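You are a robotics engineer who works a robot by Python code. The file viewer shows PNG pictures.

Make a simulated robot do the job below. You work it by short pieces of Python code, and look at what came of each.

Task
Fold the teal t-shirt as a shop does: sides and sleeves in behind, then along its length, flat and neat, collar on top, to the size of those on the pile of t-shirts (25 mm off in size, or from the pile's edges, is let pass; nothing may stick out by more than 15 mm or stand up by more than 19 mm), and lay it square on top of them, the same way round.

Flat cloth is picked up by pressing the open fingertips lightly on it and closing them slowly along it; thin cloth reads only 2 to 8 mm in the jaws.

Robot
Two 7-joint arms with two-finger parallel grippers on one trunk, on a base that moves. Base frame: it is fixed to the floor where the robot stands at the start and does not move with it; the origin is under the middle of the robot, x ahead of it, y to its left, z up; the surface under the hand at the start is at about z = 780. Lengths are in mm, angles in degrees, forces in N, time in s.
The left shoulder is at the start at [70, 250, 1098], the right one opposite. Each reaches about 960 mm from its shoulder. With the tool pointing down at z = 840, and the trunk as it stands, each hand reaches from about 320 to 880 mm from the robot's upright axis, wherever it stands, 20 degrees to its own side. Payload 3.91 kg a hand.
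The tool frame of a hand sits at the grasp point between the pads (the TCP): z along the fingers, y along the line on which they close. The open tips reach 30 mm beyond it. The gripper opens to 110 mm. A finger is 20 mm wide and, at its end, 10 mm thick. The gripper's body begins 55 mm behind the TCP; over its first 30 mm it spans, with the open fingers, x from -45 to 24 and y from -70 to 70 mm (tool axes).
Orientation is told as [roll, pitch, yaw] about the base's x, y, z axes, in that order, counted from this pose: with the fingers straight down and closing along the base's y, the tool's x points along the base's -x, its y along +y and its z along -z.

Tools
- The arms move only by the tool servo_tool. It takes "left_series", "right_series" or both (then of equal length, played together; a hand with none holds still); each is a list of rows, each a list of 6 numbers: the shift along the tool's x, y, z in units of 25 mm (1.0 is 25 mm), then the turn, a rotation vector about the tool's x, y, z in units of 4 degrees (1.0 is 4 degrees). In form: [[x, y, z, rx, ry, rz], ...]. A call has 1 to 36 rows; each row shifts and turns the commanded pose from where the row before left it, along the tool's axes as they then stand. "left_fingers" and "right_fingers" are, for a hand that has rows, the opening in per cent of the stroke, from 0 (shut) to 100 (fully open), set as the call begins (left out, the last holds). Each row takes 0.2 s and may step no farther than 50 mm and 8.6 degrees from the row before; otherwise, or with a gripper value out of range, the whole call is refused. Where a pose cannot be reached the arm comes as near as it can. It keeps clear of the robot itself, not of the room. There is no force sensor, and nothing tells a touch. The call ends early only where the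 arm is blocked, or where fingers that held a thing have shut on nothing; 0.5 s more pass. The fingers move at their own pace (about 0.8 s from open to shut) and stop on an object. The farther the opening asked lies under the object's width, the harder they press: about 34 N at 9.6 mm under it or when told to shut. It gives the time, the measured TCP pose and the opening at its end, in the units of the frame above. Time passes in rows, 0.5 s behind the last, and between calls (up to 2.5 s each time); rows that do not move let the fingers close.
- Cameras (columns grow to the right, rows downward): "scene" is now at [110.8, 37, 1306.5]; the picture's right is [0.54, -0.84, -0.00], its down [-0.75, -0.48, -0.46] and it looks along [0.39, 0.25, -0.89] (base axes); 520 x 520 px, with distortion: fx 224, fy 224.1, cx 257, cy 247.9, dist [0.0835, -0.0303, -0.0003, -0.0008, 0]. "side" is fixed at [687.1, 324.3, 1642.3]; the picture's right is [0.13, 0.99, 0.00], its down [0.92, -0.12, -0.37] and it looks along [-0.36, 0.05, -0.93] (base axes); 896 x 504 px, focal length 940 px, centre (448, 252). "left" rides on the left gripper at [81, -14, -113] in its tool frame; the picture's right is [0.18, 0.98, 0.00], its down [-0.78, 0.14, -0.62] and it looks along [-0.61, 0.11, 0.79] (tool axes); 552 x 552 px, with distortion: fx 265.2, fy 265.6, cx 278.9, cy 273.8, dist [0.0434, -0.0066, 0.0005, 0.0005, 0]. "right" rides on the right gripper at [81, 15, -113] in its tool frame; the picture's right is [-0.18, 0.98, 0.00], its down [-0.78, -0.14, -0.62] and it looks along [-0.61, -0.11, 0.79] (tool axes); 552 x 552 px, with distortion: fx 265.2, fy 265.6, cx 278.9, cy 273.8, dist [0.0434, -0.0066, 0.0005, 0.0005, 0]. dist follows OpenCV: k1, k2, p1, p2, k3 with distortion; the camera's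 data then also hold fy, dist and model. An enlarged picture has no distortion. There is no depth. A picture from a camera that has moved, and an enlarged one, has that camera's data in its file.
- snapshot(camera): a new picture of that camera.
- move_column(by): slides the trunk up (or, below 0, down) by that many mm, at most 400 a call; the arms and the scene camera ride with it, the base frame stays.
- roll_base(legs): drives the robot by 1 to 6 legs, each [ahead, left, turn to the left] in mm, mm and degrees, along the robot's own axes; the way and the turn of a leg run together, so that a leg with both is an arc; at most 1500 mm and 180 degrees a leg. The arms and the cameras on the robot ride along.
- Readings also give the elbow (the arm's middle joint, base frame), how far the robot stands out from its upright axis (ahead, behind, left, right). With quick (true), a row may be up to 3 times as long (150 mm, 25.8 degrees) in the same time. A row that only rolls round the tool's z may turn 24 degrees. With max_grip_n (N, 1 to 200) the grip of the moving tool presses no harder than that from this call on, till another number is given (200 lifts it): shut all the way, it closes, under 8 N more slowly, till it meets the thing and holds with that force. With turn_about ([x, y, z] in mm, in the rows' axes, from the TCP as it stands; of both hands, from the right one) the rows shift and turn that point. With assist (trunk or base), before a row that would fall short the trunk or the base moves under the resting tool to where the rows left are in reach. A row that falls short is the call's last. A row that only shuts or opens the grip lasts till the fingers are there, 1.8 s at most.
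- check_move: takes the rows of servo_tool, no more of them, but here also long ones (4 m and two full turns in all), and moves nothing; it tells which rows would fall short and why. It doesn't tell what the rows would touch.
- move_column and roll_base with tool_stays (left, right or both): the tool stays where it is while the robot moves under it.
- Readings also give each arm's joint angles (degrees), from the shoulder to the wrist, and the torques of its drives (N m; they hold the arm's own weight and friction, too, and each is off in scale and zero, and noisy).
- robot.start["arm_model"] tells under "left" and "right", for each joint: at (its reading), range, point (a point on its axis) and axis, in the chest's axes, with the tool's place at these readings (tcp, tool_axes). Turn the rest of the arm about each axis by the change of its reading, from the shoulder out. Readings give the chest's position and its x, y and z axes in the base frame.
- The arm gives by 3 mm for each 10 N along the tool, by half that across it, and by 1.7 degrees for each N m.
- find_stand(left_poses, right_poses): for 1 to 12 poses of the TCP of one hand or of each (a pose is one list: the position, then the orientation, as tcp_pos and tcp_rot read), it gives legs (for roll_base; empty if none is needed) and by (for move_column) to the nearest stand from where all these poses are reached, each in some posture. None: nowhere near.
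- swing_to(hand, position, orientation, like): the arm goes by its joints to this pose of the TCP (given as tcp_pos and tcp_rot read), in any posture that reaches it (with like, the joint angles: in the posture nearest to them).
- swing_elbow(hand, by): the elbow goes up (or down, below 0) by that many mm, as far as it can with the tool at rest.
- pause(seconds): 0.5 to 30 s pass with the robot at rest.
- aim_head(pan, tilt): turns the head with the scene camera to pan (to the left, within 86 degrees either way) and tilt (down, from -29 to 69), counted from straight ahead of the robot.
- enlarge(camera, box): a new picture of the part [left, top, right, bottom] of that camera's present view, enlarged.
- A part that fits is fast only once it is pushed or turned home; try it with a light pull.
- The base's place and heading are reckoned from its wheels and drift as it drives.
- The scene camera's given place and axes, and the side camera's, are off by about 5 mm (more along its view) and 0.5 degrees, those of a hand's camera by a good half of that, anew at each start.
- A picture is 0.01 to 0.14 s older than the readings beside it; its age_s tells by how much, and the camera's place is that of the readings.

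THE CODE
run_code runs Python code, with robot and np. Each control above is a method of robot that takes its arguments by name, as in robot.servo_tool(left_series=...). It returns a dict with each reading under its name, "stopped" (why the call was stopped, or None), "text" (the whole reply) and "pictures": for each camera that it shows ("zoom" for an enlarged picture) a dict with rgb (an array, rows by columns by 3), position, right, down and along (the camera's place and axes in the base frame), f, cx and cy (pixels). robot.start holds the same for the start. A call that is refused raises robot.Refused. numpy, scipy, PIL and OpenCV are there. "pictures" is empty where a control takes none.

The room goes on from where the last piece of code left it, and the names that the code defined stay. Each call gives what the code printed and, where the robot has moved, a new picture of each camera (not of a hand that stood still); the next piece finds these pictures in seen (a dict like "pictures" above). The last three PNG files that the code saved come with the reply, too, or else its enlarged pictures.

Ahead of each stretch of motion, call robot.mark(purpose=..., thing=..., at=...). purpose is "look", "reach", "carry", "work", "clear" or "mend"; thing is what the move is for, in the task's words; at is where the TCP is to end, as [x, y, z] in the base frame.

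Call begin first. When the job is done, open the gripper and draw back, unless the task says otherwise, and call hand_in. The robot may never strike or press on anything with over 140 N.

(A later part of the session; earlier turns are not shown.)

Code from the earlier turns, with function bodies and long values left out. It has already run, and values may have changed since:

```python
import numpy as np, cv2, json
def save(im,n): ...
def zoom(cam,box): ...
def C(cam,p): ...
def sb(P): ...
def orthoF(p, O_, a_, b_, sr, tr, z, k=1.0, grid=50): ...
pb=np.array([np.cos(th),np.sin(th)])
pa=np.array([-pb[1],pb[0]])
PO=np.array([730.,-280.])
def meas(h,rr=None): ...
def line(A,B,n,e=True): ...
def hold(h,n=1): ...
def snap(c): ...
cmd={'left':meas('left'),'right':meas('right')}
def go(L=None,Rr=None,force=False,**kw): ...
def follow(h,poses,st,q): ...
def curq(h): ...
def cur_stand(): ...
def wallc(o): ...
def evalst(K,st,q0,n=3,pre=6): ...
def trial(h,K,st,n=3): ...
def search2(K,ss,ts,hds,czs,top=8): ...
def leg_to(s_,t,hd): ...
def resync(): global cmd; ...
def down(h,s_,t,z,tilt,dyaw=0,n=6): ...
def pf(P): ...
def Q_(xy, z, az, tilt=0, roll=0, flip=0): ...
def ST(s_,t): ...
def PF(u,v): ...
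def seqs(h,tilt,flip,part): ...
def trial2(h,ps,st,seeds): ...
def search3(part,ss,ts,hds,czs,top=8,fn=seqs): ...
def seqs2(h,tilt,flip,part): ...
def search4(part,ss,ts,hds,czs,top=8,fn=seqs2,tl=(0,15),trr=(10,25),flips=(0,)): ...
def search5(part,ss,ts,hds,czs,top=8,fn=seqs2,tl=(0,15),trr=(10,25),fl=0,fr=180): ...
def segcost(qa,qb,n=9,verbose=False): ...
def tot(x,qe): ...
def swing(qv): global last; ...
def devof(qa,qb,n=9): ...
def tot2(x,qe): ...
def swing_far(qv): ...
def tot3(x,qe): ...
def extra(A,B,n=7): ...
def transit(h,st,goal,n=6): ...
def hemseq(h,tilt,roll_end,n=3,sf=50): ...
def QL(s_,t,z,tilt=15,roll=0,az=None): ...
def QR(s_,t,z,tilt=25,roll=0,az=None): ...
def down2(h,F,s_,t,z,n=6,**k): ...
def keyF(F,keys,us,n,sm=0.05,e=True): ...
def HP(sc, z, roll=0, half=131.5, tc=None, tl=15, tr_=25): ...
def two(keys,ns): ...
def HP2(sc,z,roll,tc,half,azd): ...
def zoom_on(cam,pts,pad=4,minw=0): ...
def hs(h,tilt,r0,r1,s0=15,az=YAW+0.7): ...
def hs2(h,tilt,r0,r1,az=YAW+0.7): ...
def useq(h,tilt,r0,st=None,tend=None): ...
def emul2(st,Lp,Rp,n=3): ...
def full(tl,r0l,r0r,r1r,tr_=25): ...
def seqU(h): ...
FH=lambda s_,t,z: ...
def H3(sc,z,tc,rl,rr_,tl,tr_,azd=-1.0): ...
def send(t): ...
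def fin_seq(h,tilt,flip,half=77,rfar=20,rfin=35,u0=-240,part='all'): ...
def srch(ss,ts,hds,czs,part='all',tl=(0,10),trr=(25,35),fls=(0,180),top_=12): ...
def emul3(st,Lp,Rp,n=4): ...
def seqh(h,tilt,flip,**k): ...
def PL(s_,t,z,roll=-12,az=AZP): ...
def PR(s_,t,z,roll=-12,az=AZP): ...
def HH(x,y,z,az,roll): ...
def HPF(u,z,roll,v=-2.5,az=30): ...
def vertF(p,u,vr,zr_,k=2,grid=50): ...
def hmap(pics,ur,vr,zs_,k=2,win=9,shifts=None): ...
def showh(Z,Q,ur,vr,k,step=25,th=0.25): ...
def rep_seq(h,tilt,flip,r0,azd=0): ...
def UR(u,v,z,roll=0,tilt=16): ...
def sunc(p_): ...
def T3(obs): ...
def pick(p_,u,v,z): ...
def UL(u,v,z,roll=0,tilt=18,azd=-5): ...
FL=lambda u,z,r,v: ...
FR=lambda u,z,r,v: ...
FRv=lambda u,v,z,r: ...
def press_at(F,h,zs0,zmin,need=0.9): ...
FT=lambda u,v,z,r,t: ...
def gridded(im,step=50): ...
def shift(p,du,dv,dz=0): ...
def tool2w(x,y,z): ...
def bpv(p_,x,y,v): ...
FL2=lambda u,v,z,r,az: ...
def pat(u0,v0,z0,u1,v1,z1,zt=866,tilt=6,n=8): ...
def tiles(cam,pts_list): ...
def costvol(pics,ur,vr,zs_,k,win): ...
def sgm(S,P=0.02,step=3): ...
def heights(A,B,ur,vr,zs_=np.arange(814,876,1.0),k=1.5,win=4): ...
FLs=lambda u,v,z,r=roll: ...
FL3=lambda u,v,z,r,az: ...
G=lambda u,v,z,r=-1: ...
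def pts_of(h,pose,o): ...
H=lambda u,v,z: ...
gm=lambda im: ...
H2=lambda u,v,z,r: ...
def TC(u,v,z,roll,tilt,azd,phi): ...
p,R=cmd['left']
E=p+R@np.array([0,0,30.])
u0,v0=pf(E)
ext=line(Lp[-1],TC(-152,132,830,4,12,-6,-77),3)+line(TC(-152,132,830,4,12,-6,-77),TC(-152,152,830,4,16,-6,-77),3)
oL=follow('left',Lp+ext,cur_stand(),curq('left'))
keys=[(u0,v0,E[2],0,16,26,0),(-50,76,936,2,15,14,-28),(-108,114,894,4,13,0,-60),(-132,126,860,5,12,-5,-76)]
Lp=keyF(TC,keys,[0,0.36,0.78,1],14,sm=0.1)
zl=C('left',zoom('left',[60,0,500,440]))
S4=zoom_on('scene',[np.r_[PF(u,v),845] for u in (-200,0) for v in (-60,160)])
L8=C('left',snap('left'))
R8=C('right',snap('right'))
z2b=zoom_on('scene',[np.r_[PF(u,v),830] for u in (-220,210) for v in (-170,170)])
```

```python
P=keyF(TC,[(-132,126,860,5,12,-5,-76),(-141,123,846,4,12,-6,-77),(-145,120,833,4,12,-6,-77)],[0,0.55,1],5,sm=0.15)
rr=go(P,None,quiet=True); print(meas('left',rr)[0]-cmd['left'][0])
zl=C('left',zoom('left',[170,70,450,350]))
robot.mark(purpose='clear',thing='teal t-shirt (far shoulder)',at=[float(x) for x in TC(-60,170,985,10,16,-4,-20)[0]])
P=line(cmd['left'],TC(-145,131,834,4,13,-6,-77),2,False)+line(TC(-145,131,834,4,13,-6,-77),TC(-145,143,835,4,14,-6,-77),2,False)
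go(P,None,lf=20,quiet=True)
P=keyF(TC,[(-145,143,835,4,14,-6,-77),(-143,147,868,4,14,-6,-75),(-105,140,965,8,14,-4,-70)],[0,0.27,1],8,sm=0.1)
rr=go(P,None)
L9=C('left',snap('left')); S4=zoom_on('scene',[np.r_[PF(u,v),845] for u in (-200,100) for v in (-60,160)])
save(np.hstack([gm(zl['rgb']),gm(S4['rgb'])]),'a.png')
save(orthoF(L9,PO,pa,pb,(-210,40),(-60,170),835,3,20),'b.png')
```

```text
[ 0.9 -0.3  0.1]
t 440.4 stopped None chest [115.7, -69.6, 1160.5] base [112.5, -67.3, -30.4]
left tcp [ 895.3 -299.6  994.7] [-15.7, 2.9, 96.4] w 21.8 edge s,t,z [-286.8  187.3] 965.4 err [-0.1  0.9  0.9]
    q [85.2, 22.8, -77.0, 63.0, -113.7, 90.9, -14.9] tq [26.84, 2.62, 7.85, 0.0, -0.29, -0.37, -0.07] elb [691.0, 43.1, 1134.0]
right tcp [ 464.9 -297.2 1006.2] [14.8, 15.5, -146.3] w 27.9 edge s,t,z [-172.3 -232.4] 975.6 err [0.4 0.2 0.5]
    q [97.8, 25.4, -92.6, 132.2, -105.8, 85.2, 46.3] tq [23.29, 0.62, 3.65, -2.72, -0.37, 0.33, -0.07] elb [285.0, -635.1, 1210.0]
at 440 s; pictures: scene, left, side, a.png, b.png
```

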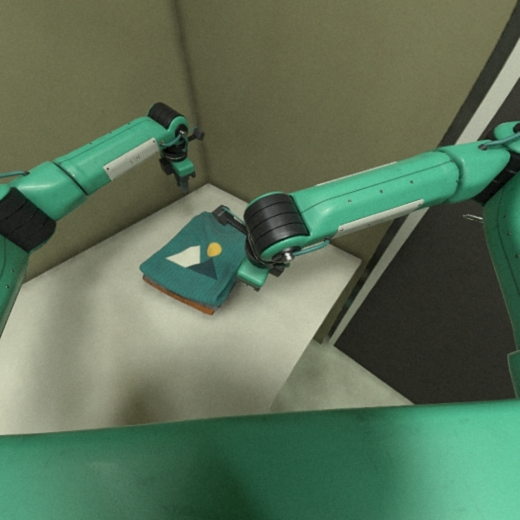

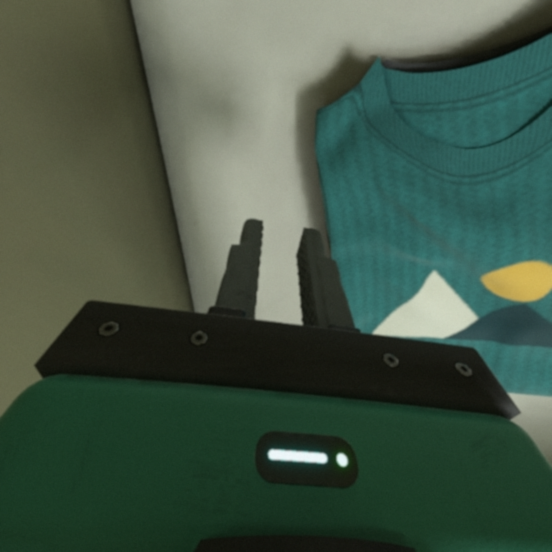

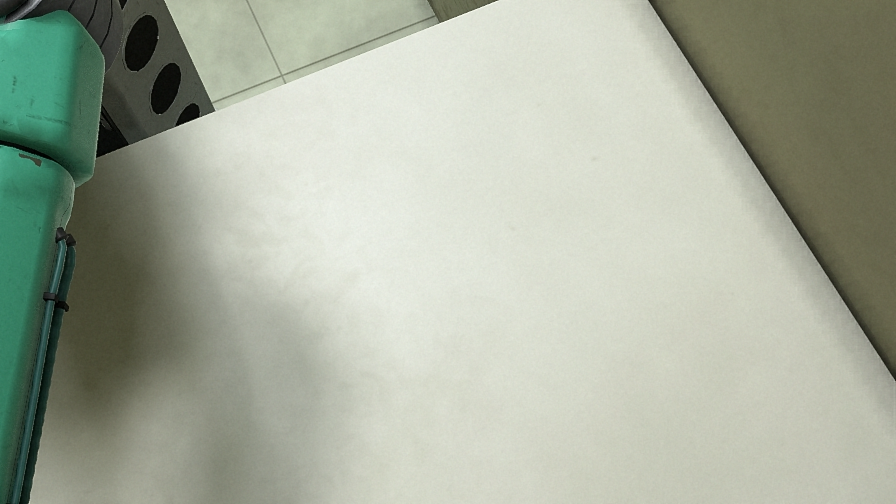

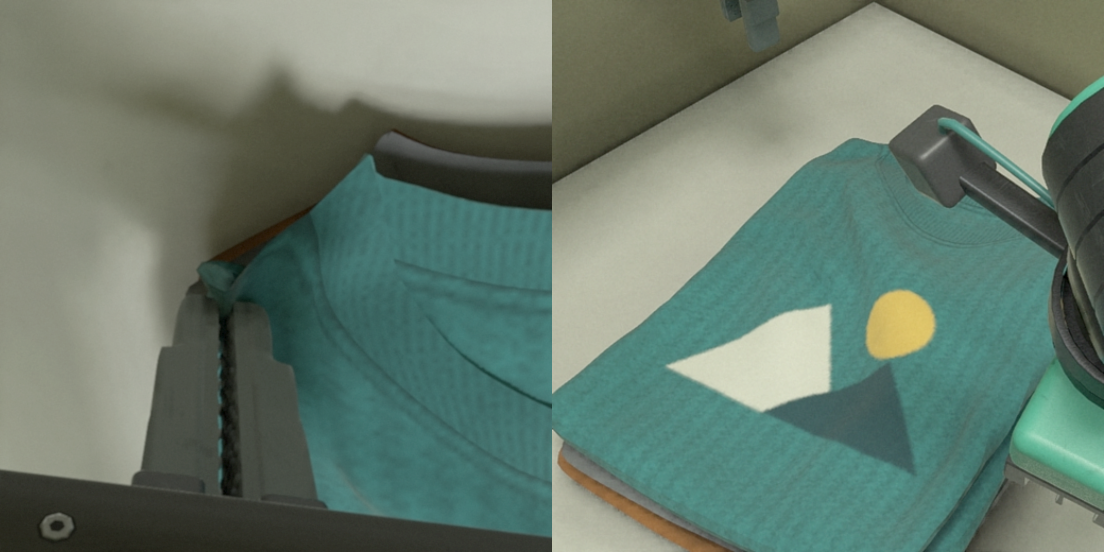

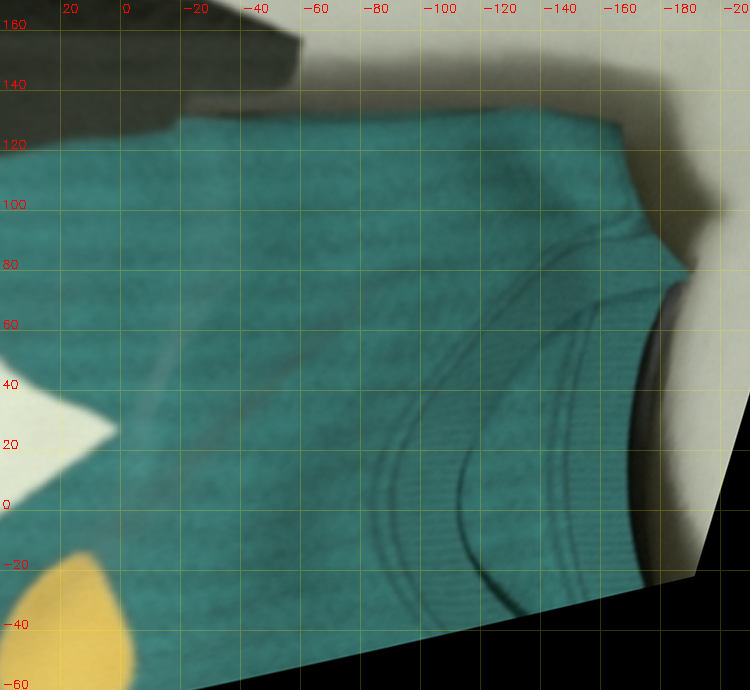

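```python
Lp=keyF(TC,[(-105,140,965,8,14,-4,-70),(110,255,1020,16,18,-4,-25)],[0,1],10)
Rp=hold('right',2)+line(cmd['right'],UR(30,-55,1030,8,16),8)
st=cur_stand(); oR=follow('right',Rp,st,curq('right')); oL=follow('left',Lp,st,curq('left'))
cl=[round(min(np.linalg.norm(x-y)-r1-r2 for x,r1 in pts_of('left',l,ol) for y,r2 in pts_of('right',r,o_))) for l,r,ol,o_ in zip(Lp,Rp,oL,oR)]
print(round(wallc(oR)),round(wallc(oL)),cl); assert min(cl)>25 and wallc(oR)>30 and wallc(oL)>40
robot.mark(purpose='look',thing='teal t-shirt (flatness)',at=[float(x) for x in UR(-70,-55,1030,2,16)[0]])
go(Lp,Rp,rf=0,quiet=True)
regs=[((-190,10),(-140,140)),((-20,180),(-140,140))]
V1=tiles('right',regs); F1=C('right',snap('right'))
go(None,line(cmd['right'],UR(-70,-55,1030,2,16),6),quiet=True)
V2=tiles('right',regs); F2=C('right',snap('right'))
def fullmap(V1,V2):
    Z1,Q1=heights(V1[0],V2[0],(-190,10),(-150,150)); Z2,Q2=heights(V1[1],V2[1],(10,180),(-150,150))
    Z=np.hstack([Z2,Z1]); Q=np.hstack([Q2,Q1]); showh(Z,Q,(-190,180),(-150,150),0.5,15,0.3)
    col=cv2.applyColorMap(np.clip((Z-815)/50*255,0,255).astype(np.uint8),cv2.COLORMAP_JET)[...,::-1].copy(); col[Q<0.3]=0
    save(cv2.resize(col,None,fx=5,fy=5,interpolation=cv2.INTER_NEAREST),'b.png'); return Z,Q
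Z,Q=fullmap(V1,V2)
save(orthoF(C('right',zoom('right',[50,0,400,350])),PO,pa,pb,(-220,200),(-170,180),838,2.4,20),'a.png')
```

```text
48 152 [220, 227, 221, 201, 176, 155, 136, 114, 105, 104]
      172  157  142  127  112   97   82   67   52   37   22    7   -7  -22  -37  -52  -67  -82  -97 -112 -127 -142 -157 -172 -187
 142  835  838  833  846  818  838  839  840  839  840  839  838  834  831  830  824  817  814  814  814    .    .    .    .    .
 127  843  848  848  851  838  845  847  847  847  846  846  843  843  842  844  843  843  840  832  828  829  829  816  820  830
 112  842  845  852  851  849  846  845  845  847  846  846  843  843  841  844  846  845  845  845  844  839  832  827  814  814
  97  841  842  846  843  840  838  837  838  840  839  838  838  840  841  845  848  845  845  845  845  841  833  827  820  817
  82  840  842  843  840  838  836  836  837  837  837  837  839  841  842  846  848  845  845  847  846  840  833  827  820  830
  67  839  842  843  840  837  836  836  838  838  839  841  843  843  842  848  846  845  851  851  843  839  826  821    .  814
  52  838  841  842  839  836  836  836  841  839  842  845  842  841  844  846  846  852  854  847  841  833  824  820    .  814
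  37  836  840  840  836  835  834  835    .  837  841  843  839  839  845  848  855  858  849  841  836  830  822  853  846  814
  22  835  839  838  834  834  834  835    .  834  834  834  835  838  845  855  859  855  841  838  833  827  820  850    .  814
   7  835  839  837  834  834  835  837  839  834  834  835  838  842  856  859  857  847  838  835  833  824  820  864  868  814
  -7  834  838  837  834  834  835  836  839  834  835  836  840  855  859  859  854  844  836  834  831  824  820  870  873  821
 -22  835  838  838  835  835  835  836  837  837  838  840  844  858  859  858  850  842  836  834  831  831  820  820    .  828
 -37  837  839  839  839  838  838  838  838  838  845  847  844  855  856  851  846  842  838  835  834  831  828  821  874    .
 -52  839  842  843  842  840  840  841  846  847  848  851  846  850  850  850  847  843  841  838  835  833  831  832  824  826
 -67  840  843  845  842  839  839  840  845  846  847  847  845  848  849  849  848  847  843  842  837  833  833  832  819  817
 -82  840  844  845  842  839  840  841  842  842    .    .  849  849  849  842  836  833    .  847  841  838  834  831  817  814
 -97  841  844  846  842  840  840  840  840  840    .    .    .  852  849    .    .    .    .  850  845  842  839  835  826  821
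-112  841  844  847  846  845  845  845    .  840    .    .    .  867  874    .    .    .  846  848  846  845  840  834  826  821
-127  842  847  853  853  850  850  850    .    .    .    .    .    .    .    .    .    .    .  833  831  831  823  823  825  818
-142  849  851  850  851  848  850  850    .    .  841    .    .  822    .    .    .    .    .  821  818  817  814  814  814  819
at 445 s; pictures: scene, right, left, side, b.png, a.png
```

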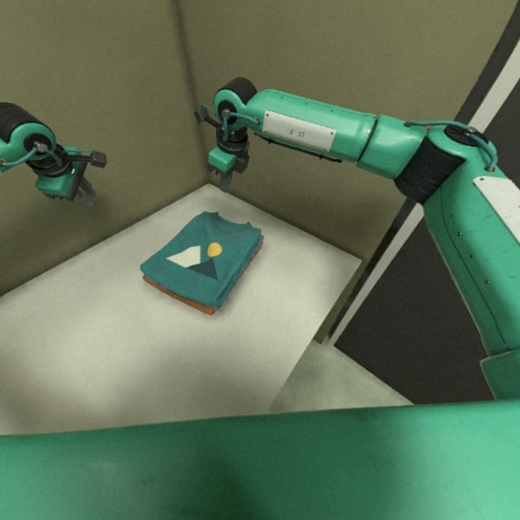

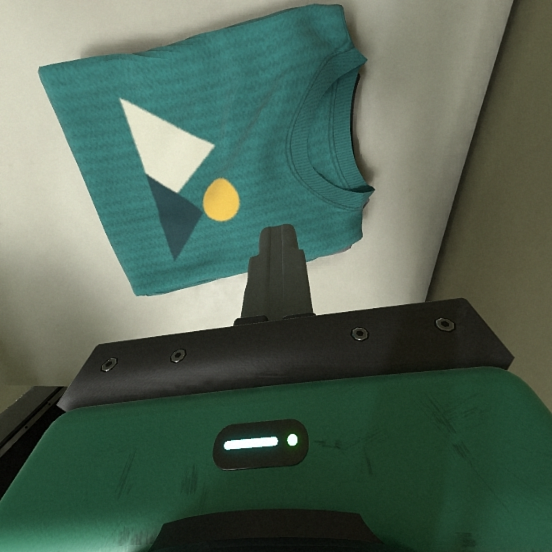

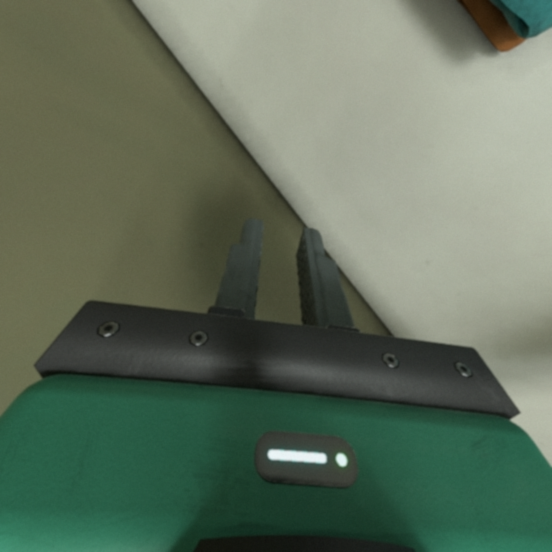

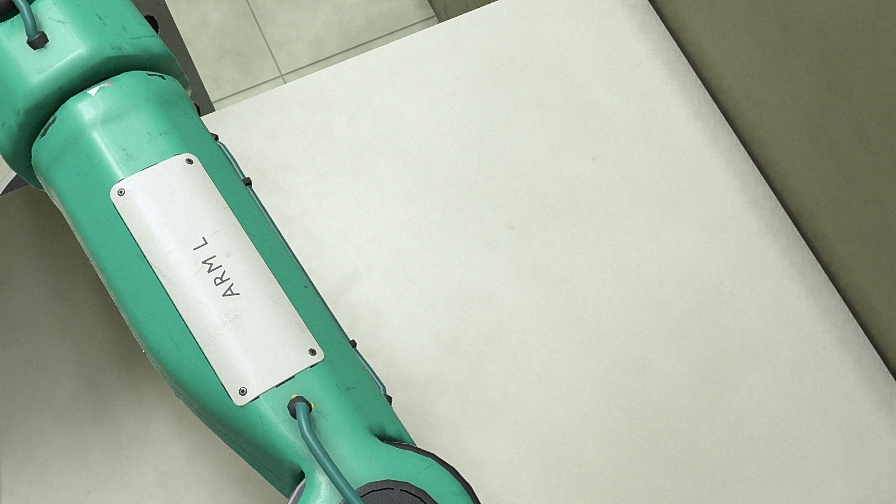

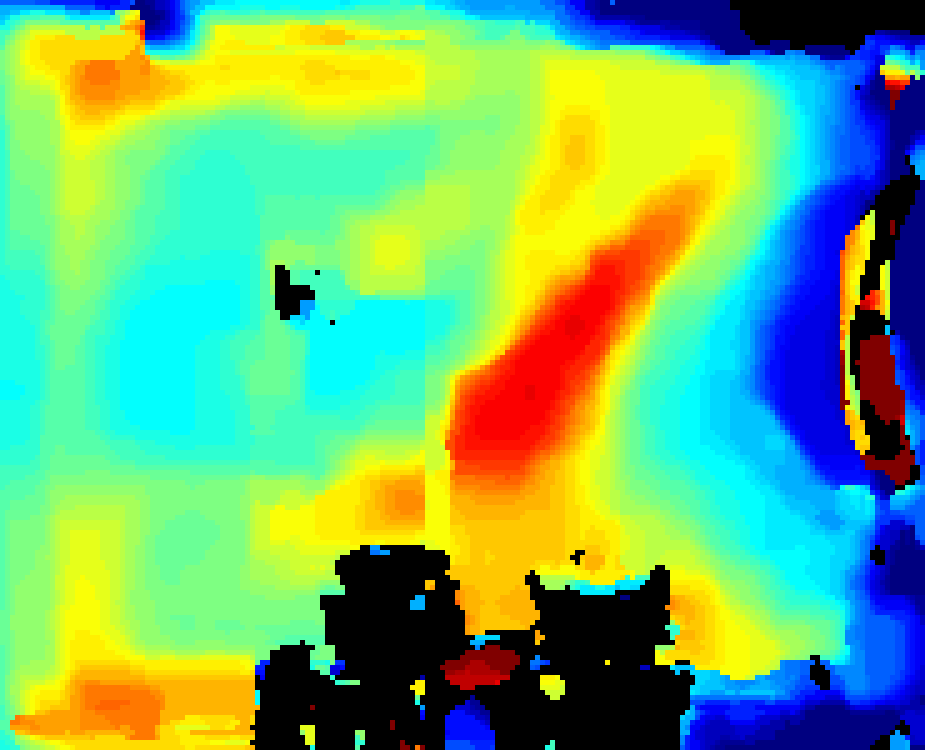

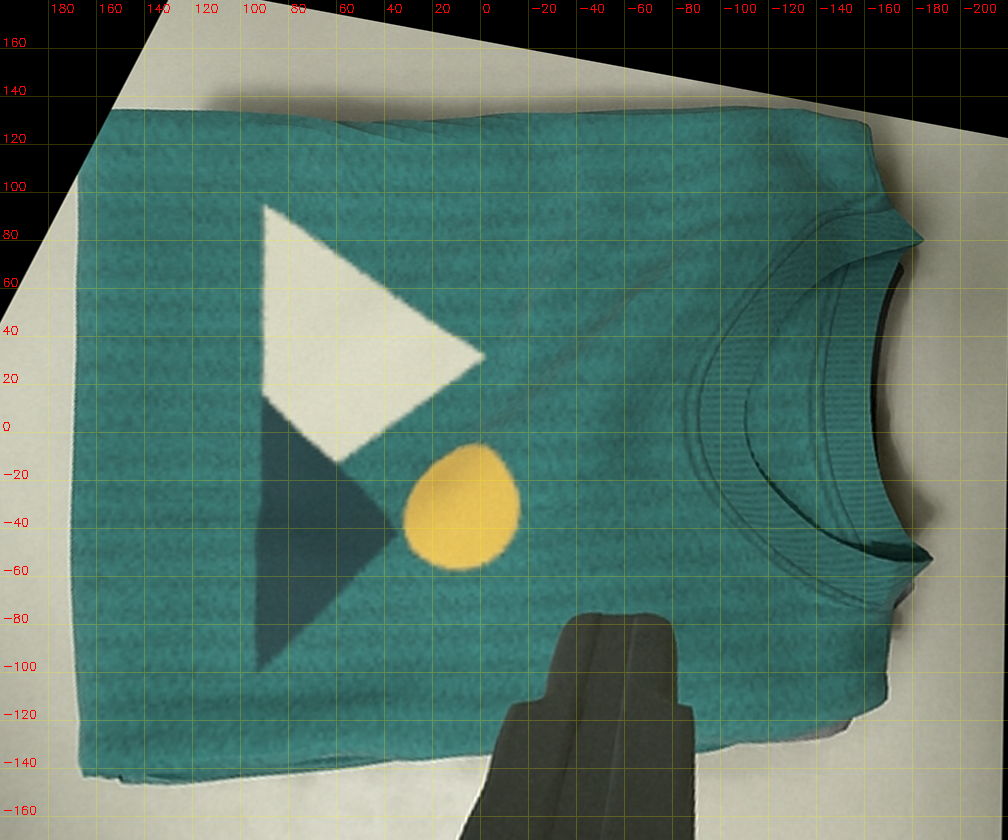

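```python
P=keyF(FT,[(-70,-55,1030,2,16),(-135,-85,915,0,14),(-151,-93,848,0,12)],[0,0.62,1],9,sm=0.2)+line(UR(-151,-93,848,0,12),UR(-151,-93,821,0,12),4)
print(round(wallc(follow('right',P+[UR(-154,-108,818,0,12)],cur_stand(),curq('right')))))
robot.mark(purpose='work',thing='teal t-shirt (near shoulder drawn out, chest smoothed)',at=[float(x) for x in UR(-153,-107,818,0,12)[0]])
rr=go(None,P,quiet=True); print(meas('right',rr)[0]-cmd['right'][0])
z,e=press_at(lambda z:UR(-151,-93,z,0,12),'right',821,812,need=1.6); print(z,e)
zr=C('right',zoom('right',[130,60,430,360])); save(gm(zr['rgb']),'a.png')
```

```text
78
[-0.6 -1.   1.5]
819.8 1.876455069808344
at 449 s; pictures: scene, right, side, a.png
```

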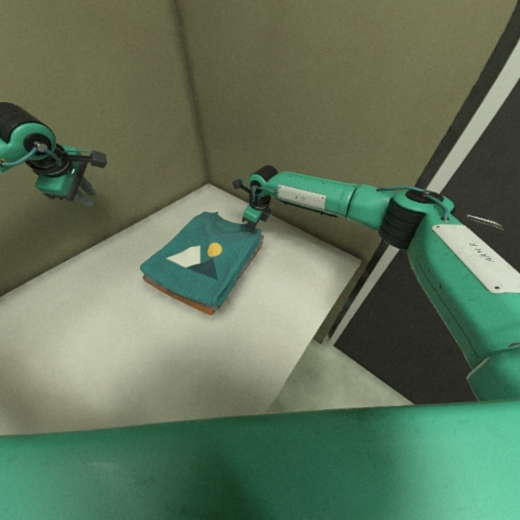

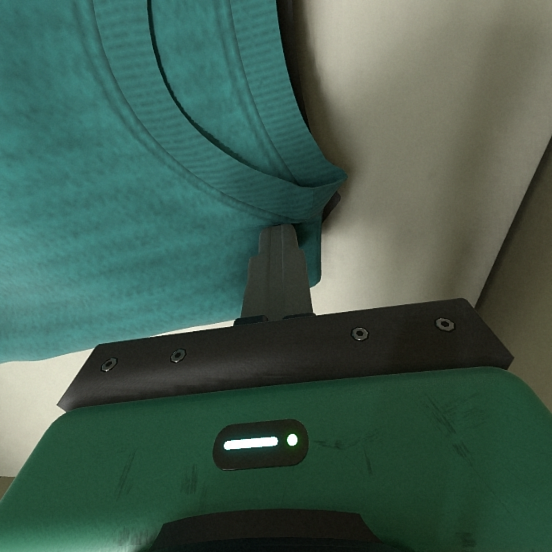

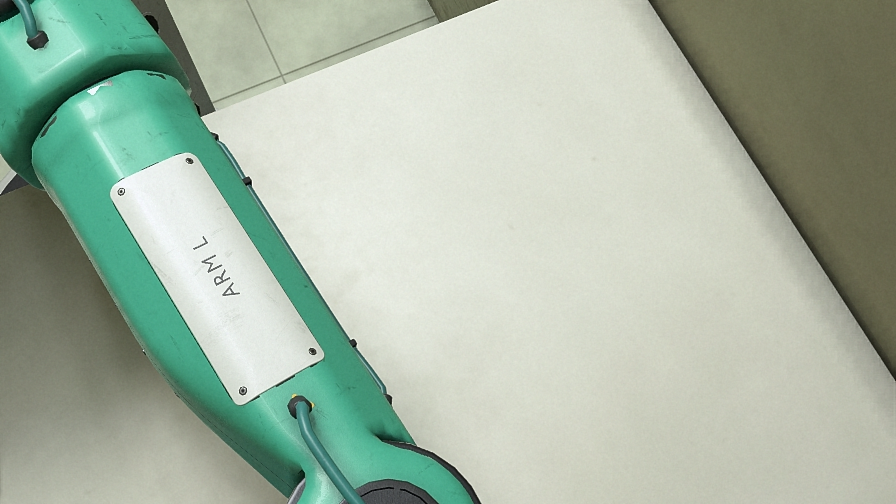

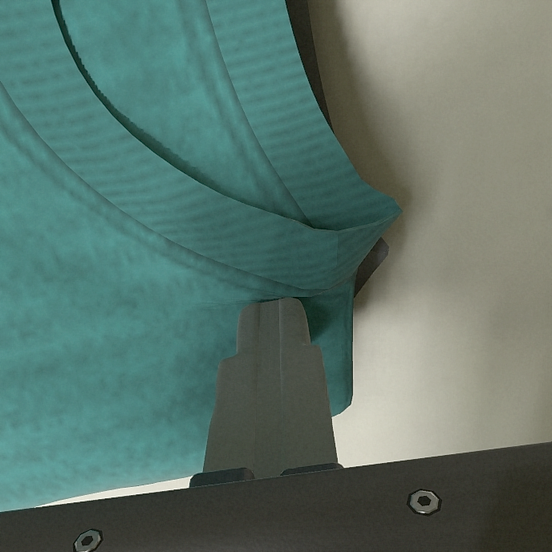

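```python
rr=go(None,[UR(-151,-93,818.8,0,12)]+line(UR(-151,-93,818.8,0,12),UR(-152.5,-108,817,0,12),5,False),quiet=True); print(meas('right',rr)[0]-cmd['right'][0])
P=keyF(FT,[(-152.5,-108,817,0,12),(-152,-108,856,0,12),(-120,-85,945,1,14),(-70,-55,1030,2,16)],[0,0.18,0.6,1],10,sm=0.08)
robot.mark(purpose='clear',thing='teal t-shirt',at=[float(x) for x in P[-1][0]])
go(None,P,quiet=True)
V2=tiles('right',regs); F2=C('right',zoom('right',[50,0,400,350]))
save(orthoF(F2,PO,pa,pb,(-220,200),(-170,180),838,2.4,20),'a.png')
S4=zoom_on('scene',[np.r_[PF(u,v),840] for u in (-200,180) for v in (-150,150)]); save(S4['rgb'],'b.png')
S4c=shift(S4,0,-4); print(T3([(F2,*sunc(F2)[0]),(S4c,*sunc(S4c)[0])]))
```

```text
[ 0.8 -0.3  2.9]
(array([  0.9, -33.4, 847.9]), array([1.2, 1.2]))
at 453 s; pictures: scene, right, side, a.png, b.png
```

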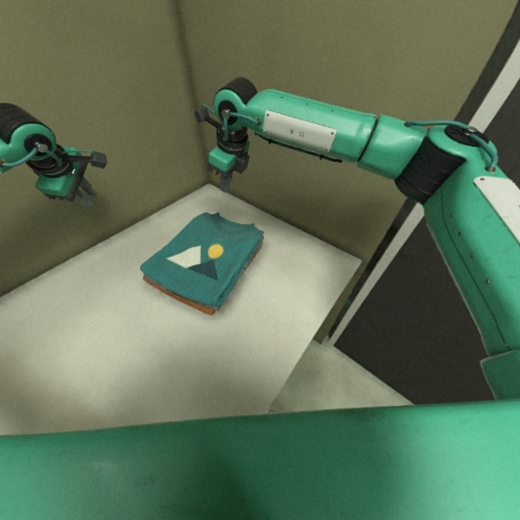

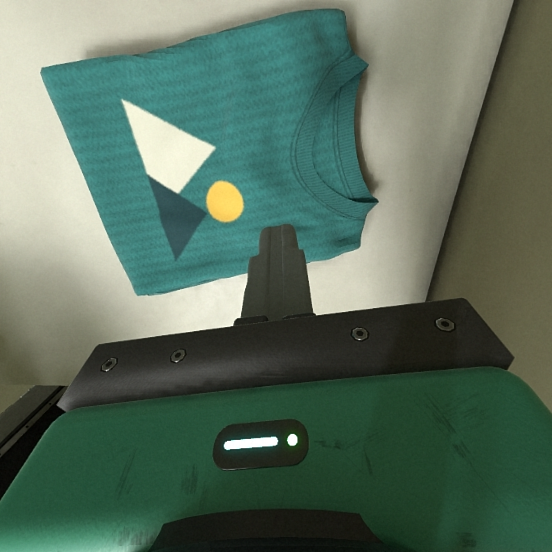

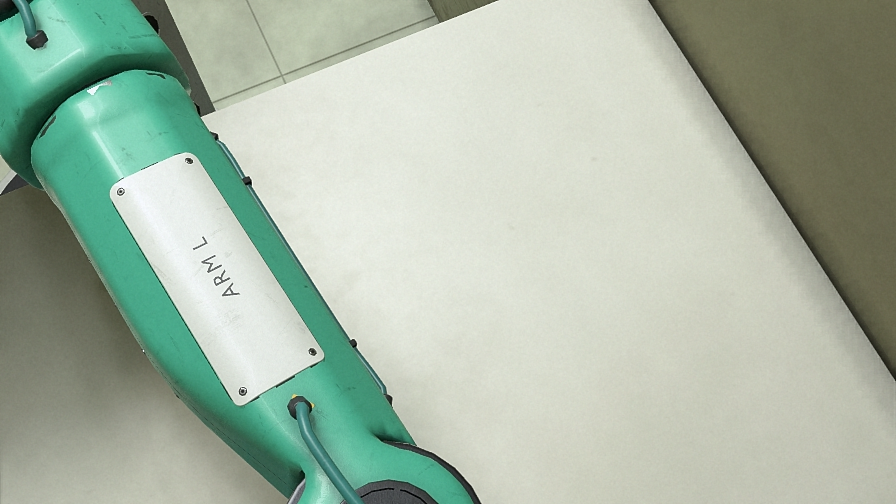

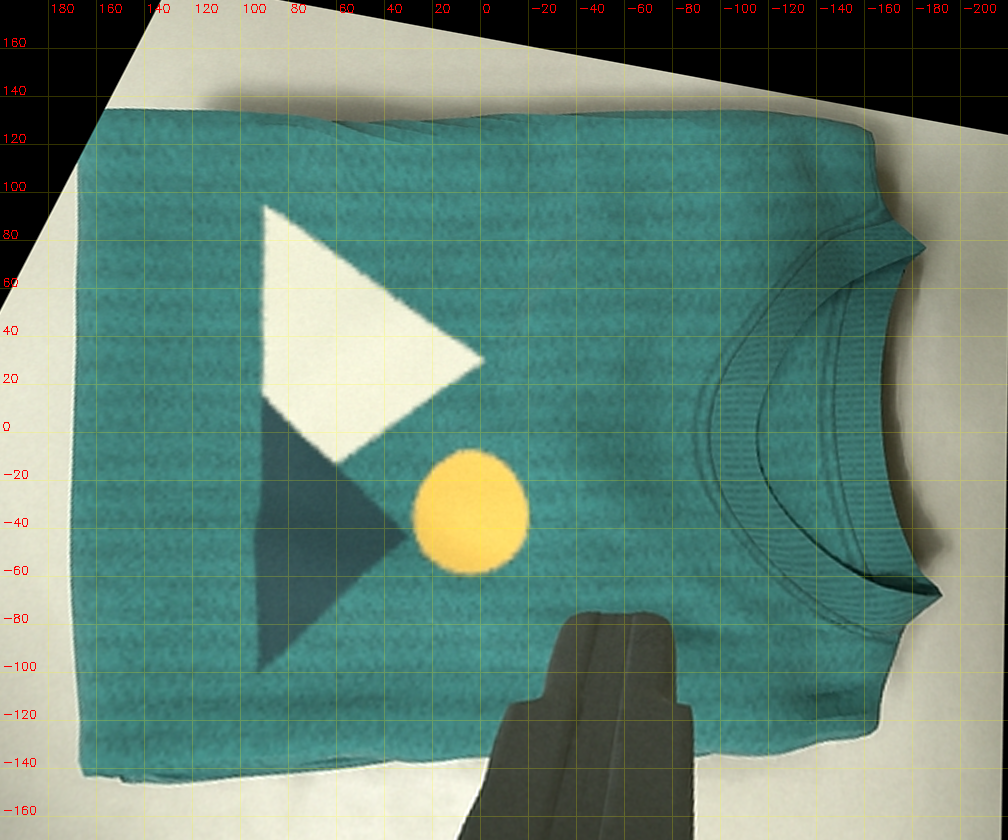

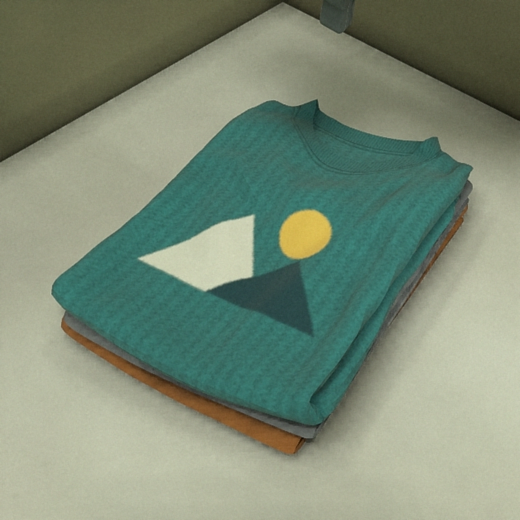

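```python
robot.mark(purpose='clear',thing='teal t-shirt',at=[float(x) for x in UR(35,-60,1030,8,16)[0]])
go(None,line(cmd['right'],UR(35,-60,1030,8,16),6),rf=100,quiet=True)
V1=tiles('right',regs); F1=C('right',zoom('right',[50,0,440,390]))
Z,Q=fullmap(V1,V2)
uu=180-2*np.arange(Z.shape[1]); vv=150-2*np.arange(Z.shape[0]); UU,VV=np.meshgrid(uu,vv)
m=(Q>0.55)&(UU<165)&(UU>-160)&(np.abs(VV)<122)
print('median',np.median(Z[m]),'p90',np.percentile(Z[m],90),'p99',np.percentile(Z[m],99),'share',m.mean())
save(orthoF(F1,PO,pa,pb,(-220,200),(-170,180),838,2.4,20),'a.png')
```

```text
172  157  142  127  112   97   82   67   52   37   22    7   -7  -22  -37  -52  -67  -82  -97 -112 -127 -142 -157 -172 -187
 142  834  837  835  845  820  829  829  832  822  829  835  832  830  824  820  815  814    .    .    .    .    .    .    .    .
 127  844  849  850  851  839  847  846  846  848  846  846  844  844  842  837  827  825  824  827  828  829  831  815    .  817
 112  842  845  853  852  850  846  846  846  848  847  846  844  844  842  845  846  845  845  845  844  840  831  824  856  817
  97  841  843  847  844  841  839  837  838  841  840  839  838  840  841  845  847  845  844  844  845  840  831  824  817  816
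  82  840  842  844  841  838  836  836  837  837  837  837  839  840  842  845  848  845  843  843  844  839  831  824  822  828
  67  840  842  844  840  837  836  836  837  837  839  841  842  841  842  848  846  844  844  843  842  838  830  822  814    .
  52  838  841  842  839  837  836  836  837  839  842  844  841  841  844  848  847  847  844  843  839  836  826  820    .  814
  37  836  840  840  837  834  834  835    .    .  847  844  840  840  845  848  850  848  843  839  837  832  822  820  874  814
  22  835  840  839  834  833  834  835    .    .  837  836  837  840  845  851  850  844  838  835  833  829  821  819    .  814
   7  835  839  837  834  834  835  837  839  835  835  836  841  844  850  853  849  841  835  833  832  828  820  819  870  826
  -7  835  839  837  834  834  835  836  839  835  835  836  841  850  853  855  850  842  835  833  831  827  820  819  869  842
 -22  835  839  837  836  835  835  836  836  837  837  836  848  851  853  855  851  845  837  834  831  831  820  819  866  850
 -37  837  839  839  839  839  838  838  835  838  839  838  849  851  851  852  850  847  840  835  833  831  825  820  842  845
 -52  839  842  843  842  840  840  841  841  843  843  843  847  846  849  850  848  844  840  838  834  833  829  821  851  857
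 -67  840  842  844  842  839  839  840  842  844  845  844  847  847  849  849  848  842  841  840  836  833  830  827  831  830
 -82  833    .  844  842  839  839  839  839  841  840  841  845  847  849    .  848    .  842  842  837  833  831  829  823  820
 -97    .  846  821  842  839  838  838  839  839  839  840  844  846  848    .    .    .    .  846  818  859  843  827  820  819
-112  823    .  822  846  844  844  844  844  846  847  846  848  849    .    .    .    .    .  814    .    .  857  832  819  816
-127    .  846  831  852  850  850  849  849  849  849  849  850  874    .    .    .    .    .  854    .    .    .  832  823  814
-142    .  841  834  851  849  850  849  849  849  849  849  850    .    .    .    .    .    .  875  820    .  868    .  873  822
median 840.0 p90 848.0 p99 854.0 share 0.6309189189189189
at 455 s; pictures: scene, right, side, b.png, a.png
```

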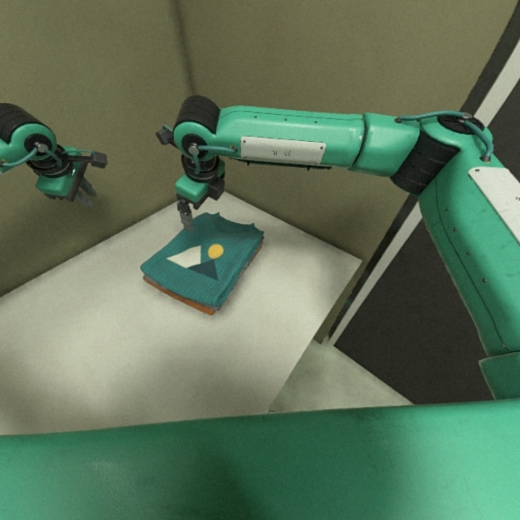

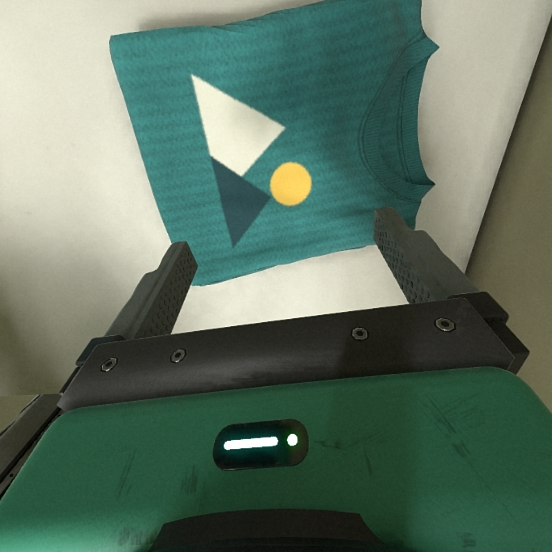

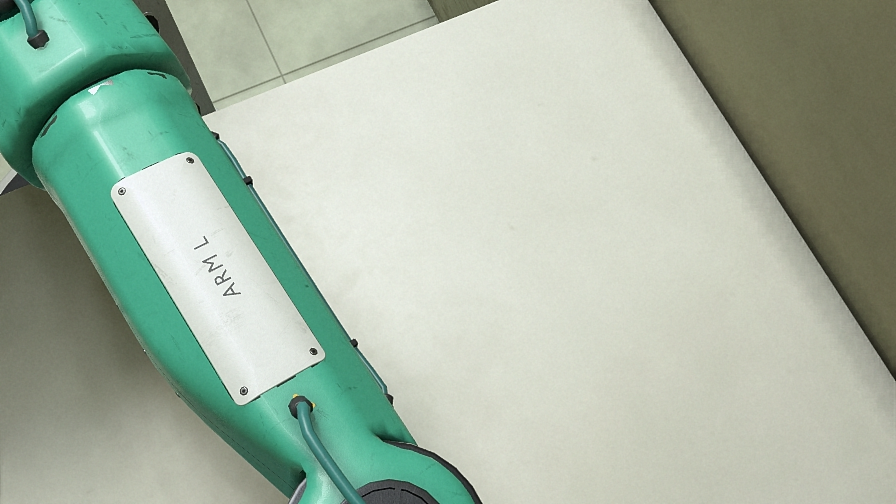

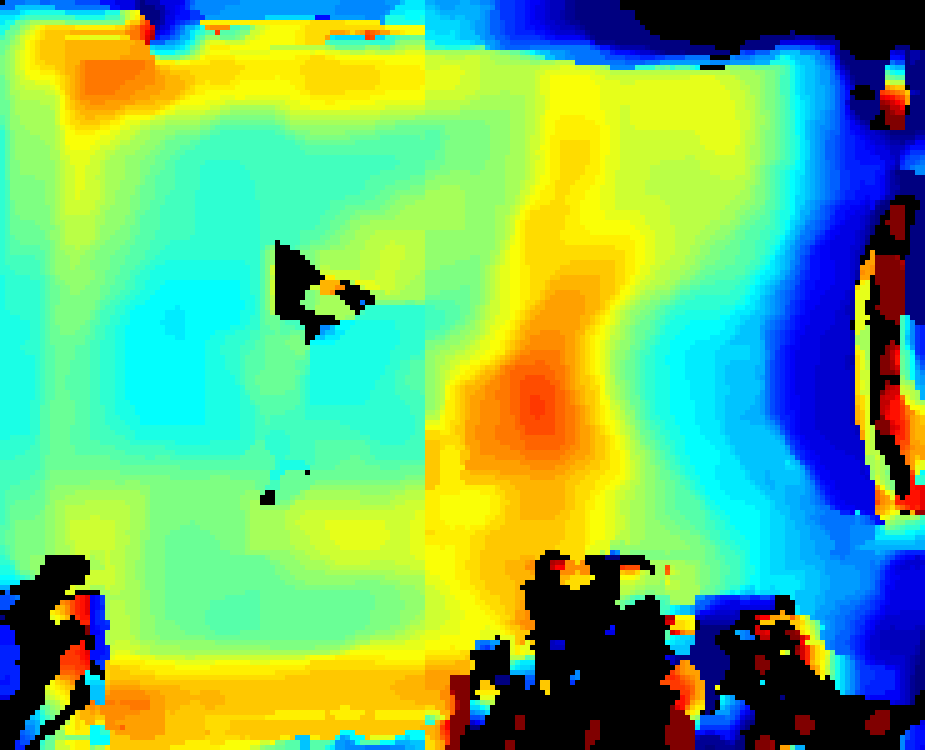

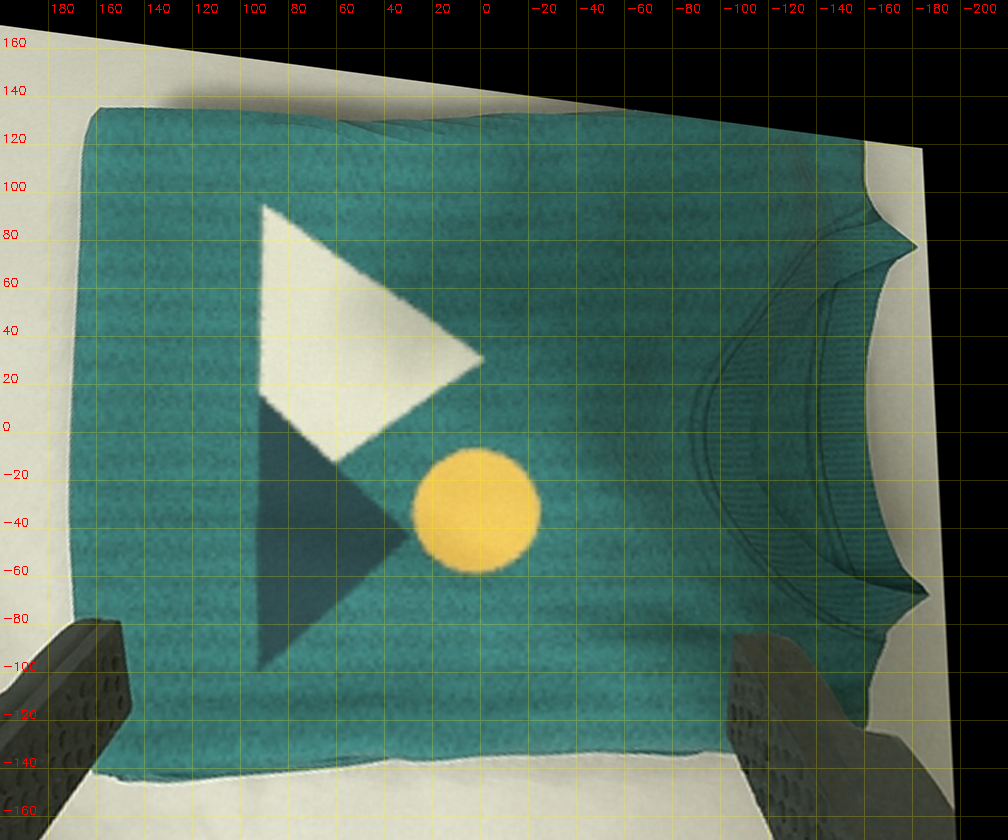

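```python
robot.mark(purpose='work',thing='teal t-shirt (pat the chest flat)',at=[float(x) for x in UR(-34,-22,829,0,4)[0]])
P=line(cmd['right'],UR(-34,-22,870,0,4),8)+line(UR(-34,-22,870,0,4),UR(-34,-22,829,0,4),5)
rr=go(None,P,rf=0,quiet=True); print('err',meas('right',rr)[0]-cmd['right'][0])
rr=go(None,pat(-34,-22,829,-46,14,829,tilt=4,n=9),quiet=True); print('err',meas('right',rr)[0]-cmd['right'][0])
rr=go(None,pat(-46,14,829,-16,-44,829,tilt=4,n=10),quiet=True); print('err',meas('right',rr)[0]-cmd['right'][0])
P=keyF(FT,[(-16,-44,829,0,4),(-16,-44,868,0,5),(-60,-135,1030,2,16)],[0,0.2,1],10,sm=0.08)
print(round(wallc(follow('right',P,cur_stand(),curq('right')))))
robot.mark(purpose='clear',thing='teal t-shirt',at=[float(x) for x in UR(45,-140,1030,8,16)[0]])
go(None,P,quiet=True)
regs2=[((-195,15),(-150,60)),((-20,185),(-150,60))]
V2=tiles('right',regs2); F2=C('right',zoom('right',[50,0,400,350]))
go(None,line(cmd['right'],UR(45,-140,1030,8,16),6),quiet=True)
V1=tiles('right',regs2); F1=C('right',zoom('right',[70,0,440,370]))
Z,Q=fullmap(V1,V2)
save(orthoF(F1,PO,pa,pb,(-220,200),(-170,100),838,2.4,20),'a.png')
```

```text
err [0.6 0.  1.7]
err [ 0.1 -0.2  2. ]
err [ 0.2 -0.3  2.3]
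53
      172  157  142  127  112   97   82   67   52   37   22    7   -7  -22  -37  -52  -67  -82  -97 -112 -127 -142 -157 -172 -187
 142    .    .    .    .    .    .    .    .    .    .    .    .    .    .    .    .    .    .    .    .    .    .    .    .    .
 127    .    .    .    .    .    .    .    .    .    .    .    .    .    .    .    .    .    .    .    .    .    .    .    .    .
 112    .    .    .    .    .    .    .    .    .    .    .    .    .    .    .    .    .    .    .    .    .    .    .    .    .
  97  818    .    .    .    .    .    .    .    .    .    .    .    .    .    .    .    .    .    .    .    .    .    .    .    .
  82  845    .    .    .    .    .  822  817    .    .    .    .    .    .    .    .    .    .    .    .    .    .    .    .    .
  67  839  841  841  838  835  835  835  833  835  833  837    .    .  816    .    .    .    .    .    .    .    .    .    .    .
  52  838  841  841  838  836  835  835  840  840  842  843  838  838  835  825  818  814    .    .    .  822    .    .    .    .
  37  835  840  840  835  834  834  834  835  837  842  843  839  838  844  846  846  844  841  838  836  829  823  820    .  835
  22  835  839  839  834  833  833  834  838  834  835  834  835  838  844  847  846  841  837  834  833  829  821  820  873  814
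   7  835  838  836  834  833  834  837  838  834  834  835  837  841  846  847  845  839  833  831  831  827  820  819    .  814
  -7  834  838  836  834  833  834  836  839  835  835  835  836  847  848  850  846  839  832  831  831  827  820  819    .  831
 -22  835  838  837  835  834  834  835  837  837  836  835  847  847  847  849  846  840  833  832  831  829  821  820  863  834
 -37  836  839  839  839  838  838  838  849  839  839  838    .  844  843  846  845  840  835  833  832  830  824  820  845  840
 -52  838  842  842  842  840  840  840  843  843  842  842  844  844  846  848  847  842  839  837  834  833  827  821  818  847
 -67  839  843  844  842  839  839  839  840  844  845  844  846  847  848  847  847  845  840  840  836  833  830  828  829  827
 -82  840  843  845  841  839  838  839  839  840  840  841  845  847  849  851  850  849  848  844  840  835  832  830  825  820
 -97  840  843  846  842  840  838  838  839  838  840  840  844  846  849  850  851  852  851  848  844  839  831  827  819  818
-112  840  843  848  846  845  844  844  845  847  847  847  849  849  851  851  851  852  851  850  847  844  836  828  820  814
-127  843  845  852  851  850  850  850  850  850  850  850  851  851  848  847  848  849  848  847  847  843    .  828  824  815
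-142  843  848  843  846  846  840  834  830  826  826  835  845  839  838  841  841  841  841  826  841  837  821  821  814    .
at 467 s; pictures: scene, right, side, b.png, a.png
```

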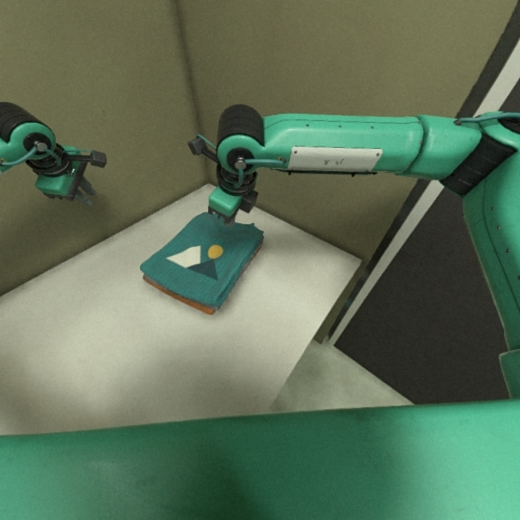

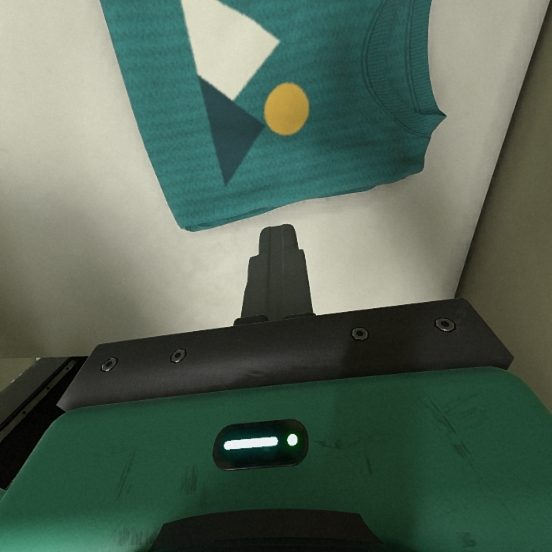

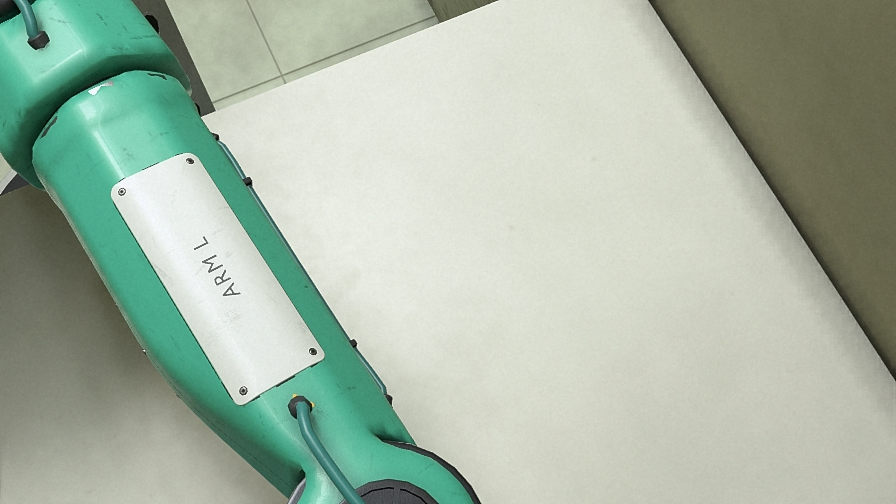

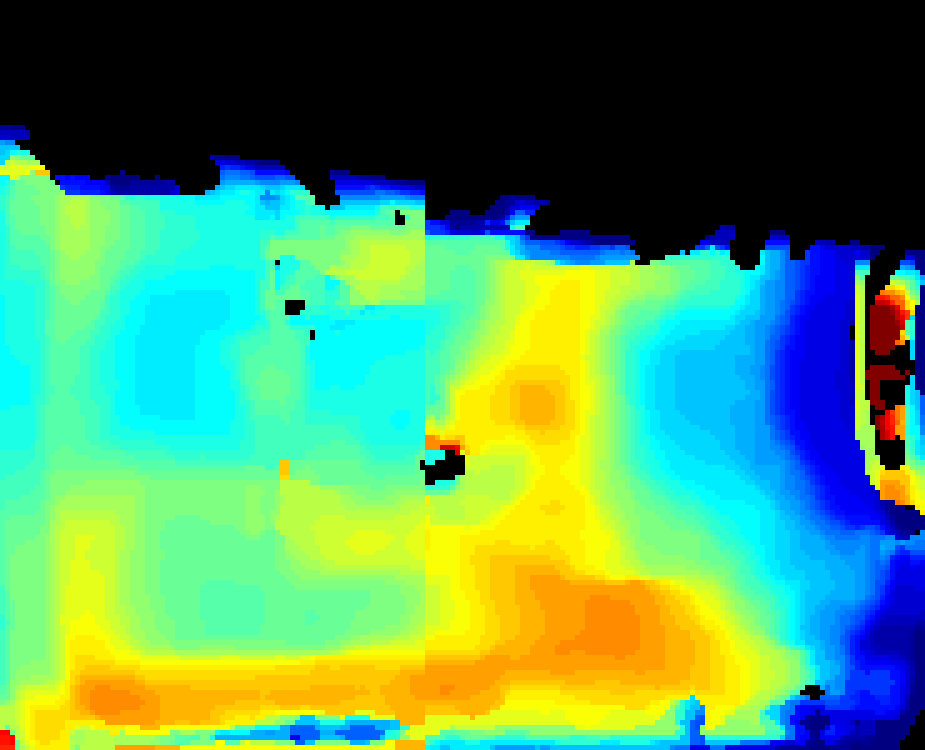

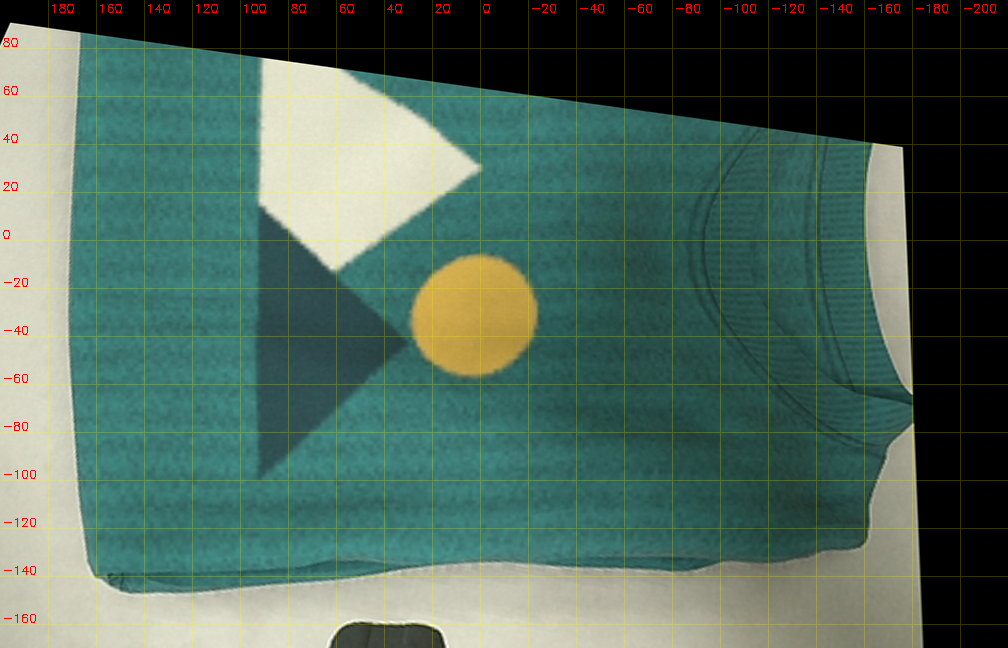

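```python
Lp=keyF(TC,[(110,255,1020,16,18,-4,-25),(136,125,900,3,8,-2,0),(137,110,872,0,6,-2,0)],[0,0.82,1],10,sm=0.15)+line(TC(137,110,872,0,6,-2,0),TC(137,110,829,0,6,-2,0),5)
Rp=line(cmd['right'],UR(136,-131,870,0,5),10)+line(UR(136,-131,870,0,5),UR(136,-131,827,0,5),5)
st=cur_stand(); oR=follow('right',Rp,st,curq('right')); oL=follow('left',Lp,st,curq('left'))
cl=[round(min(np.linalg.norm(x-y)-r1-r2 for x,r1 in pts_of('left',l,ol) for y,r2 in pts_of('right',r,o_))) for l,r,ol,o_ in zip(Lp,Rp,oL,oR)]
print(round(wallc(oR)),round(wallc(oL)),cl); print(go(Lp,Rp,check=True))
for pose,h in ((Lp[-1],-14),(Rp[-1],15)):
    cam=pose[0]+pose[1]@np.array([81,h,-113.]); print(np.round(pf(cam)),round(cam[2]))
```

```text
66 158 [166, 148, 127, 104, 80, 57, 35, 18, 6, -1, -1, -1, -1, -1, -1]
every row is in reach
[126.  14.] 963
[121. -53.] 977
at 467 s; pictures: scene, side
```

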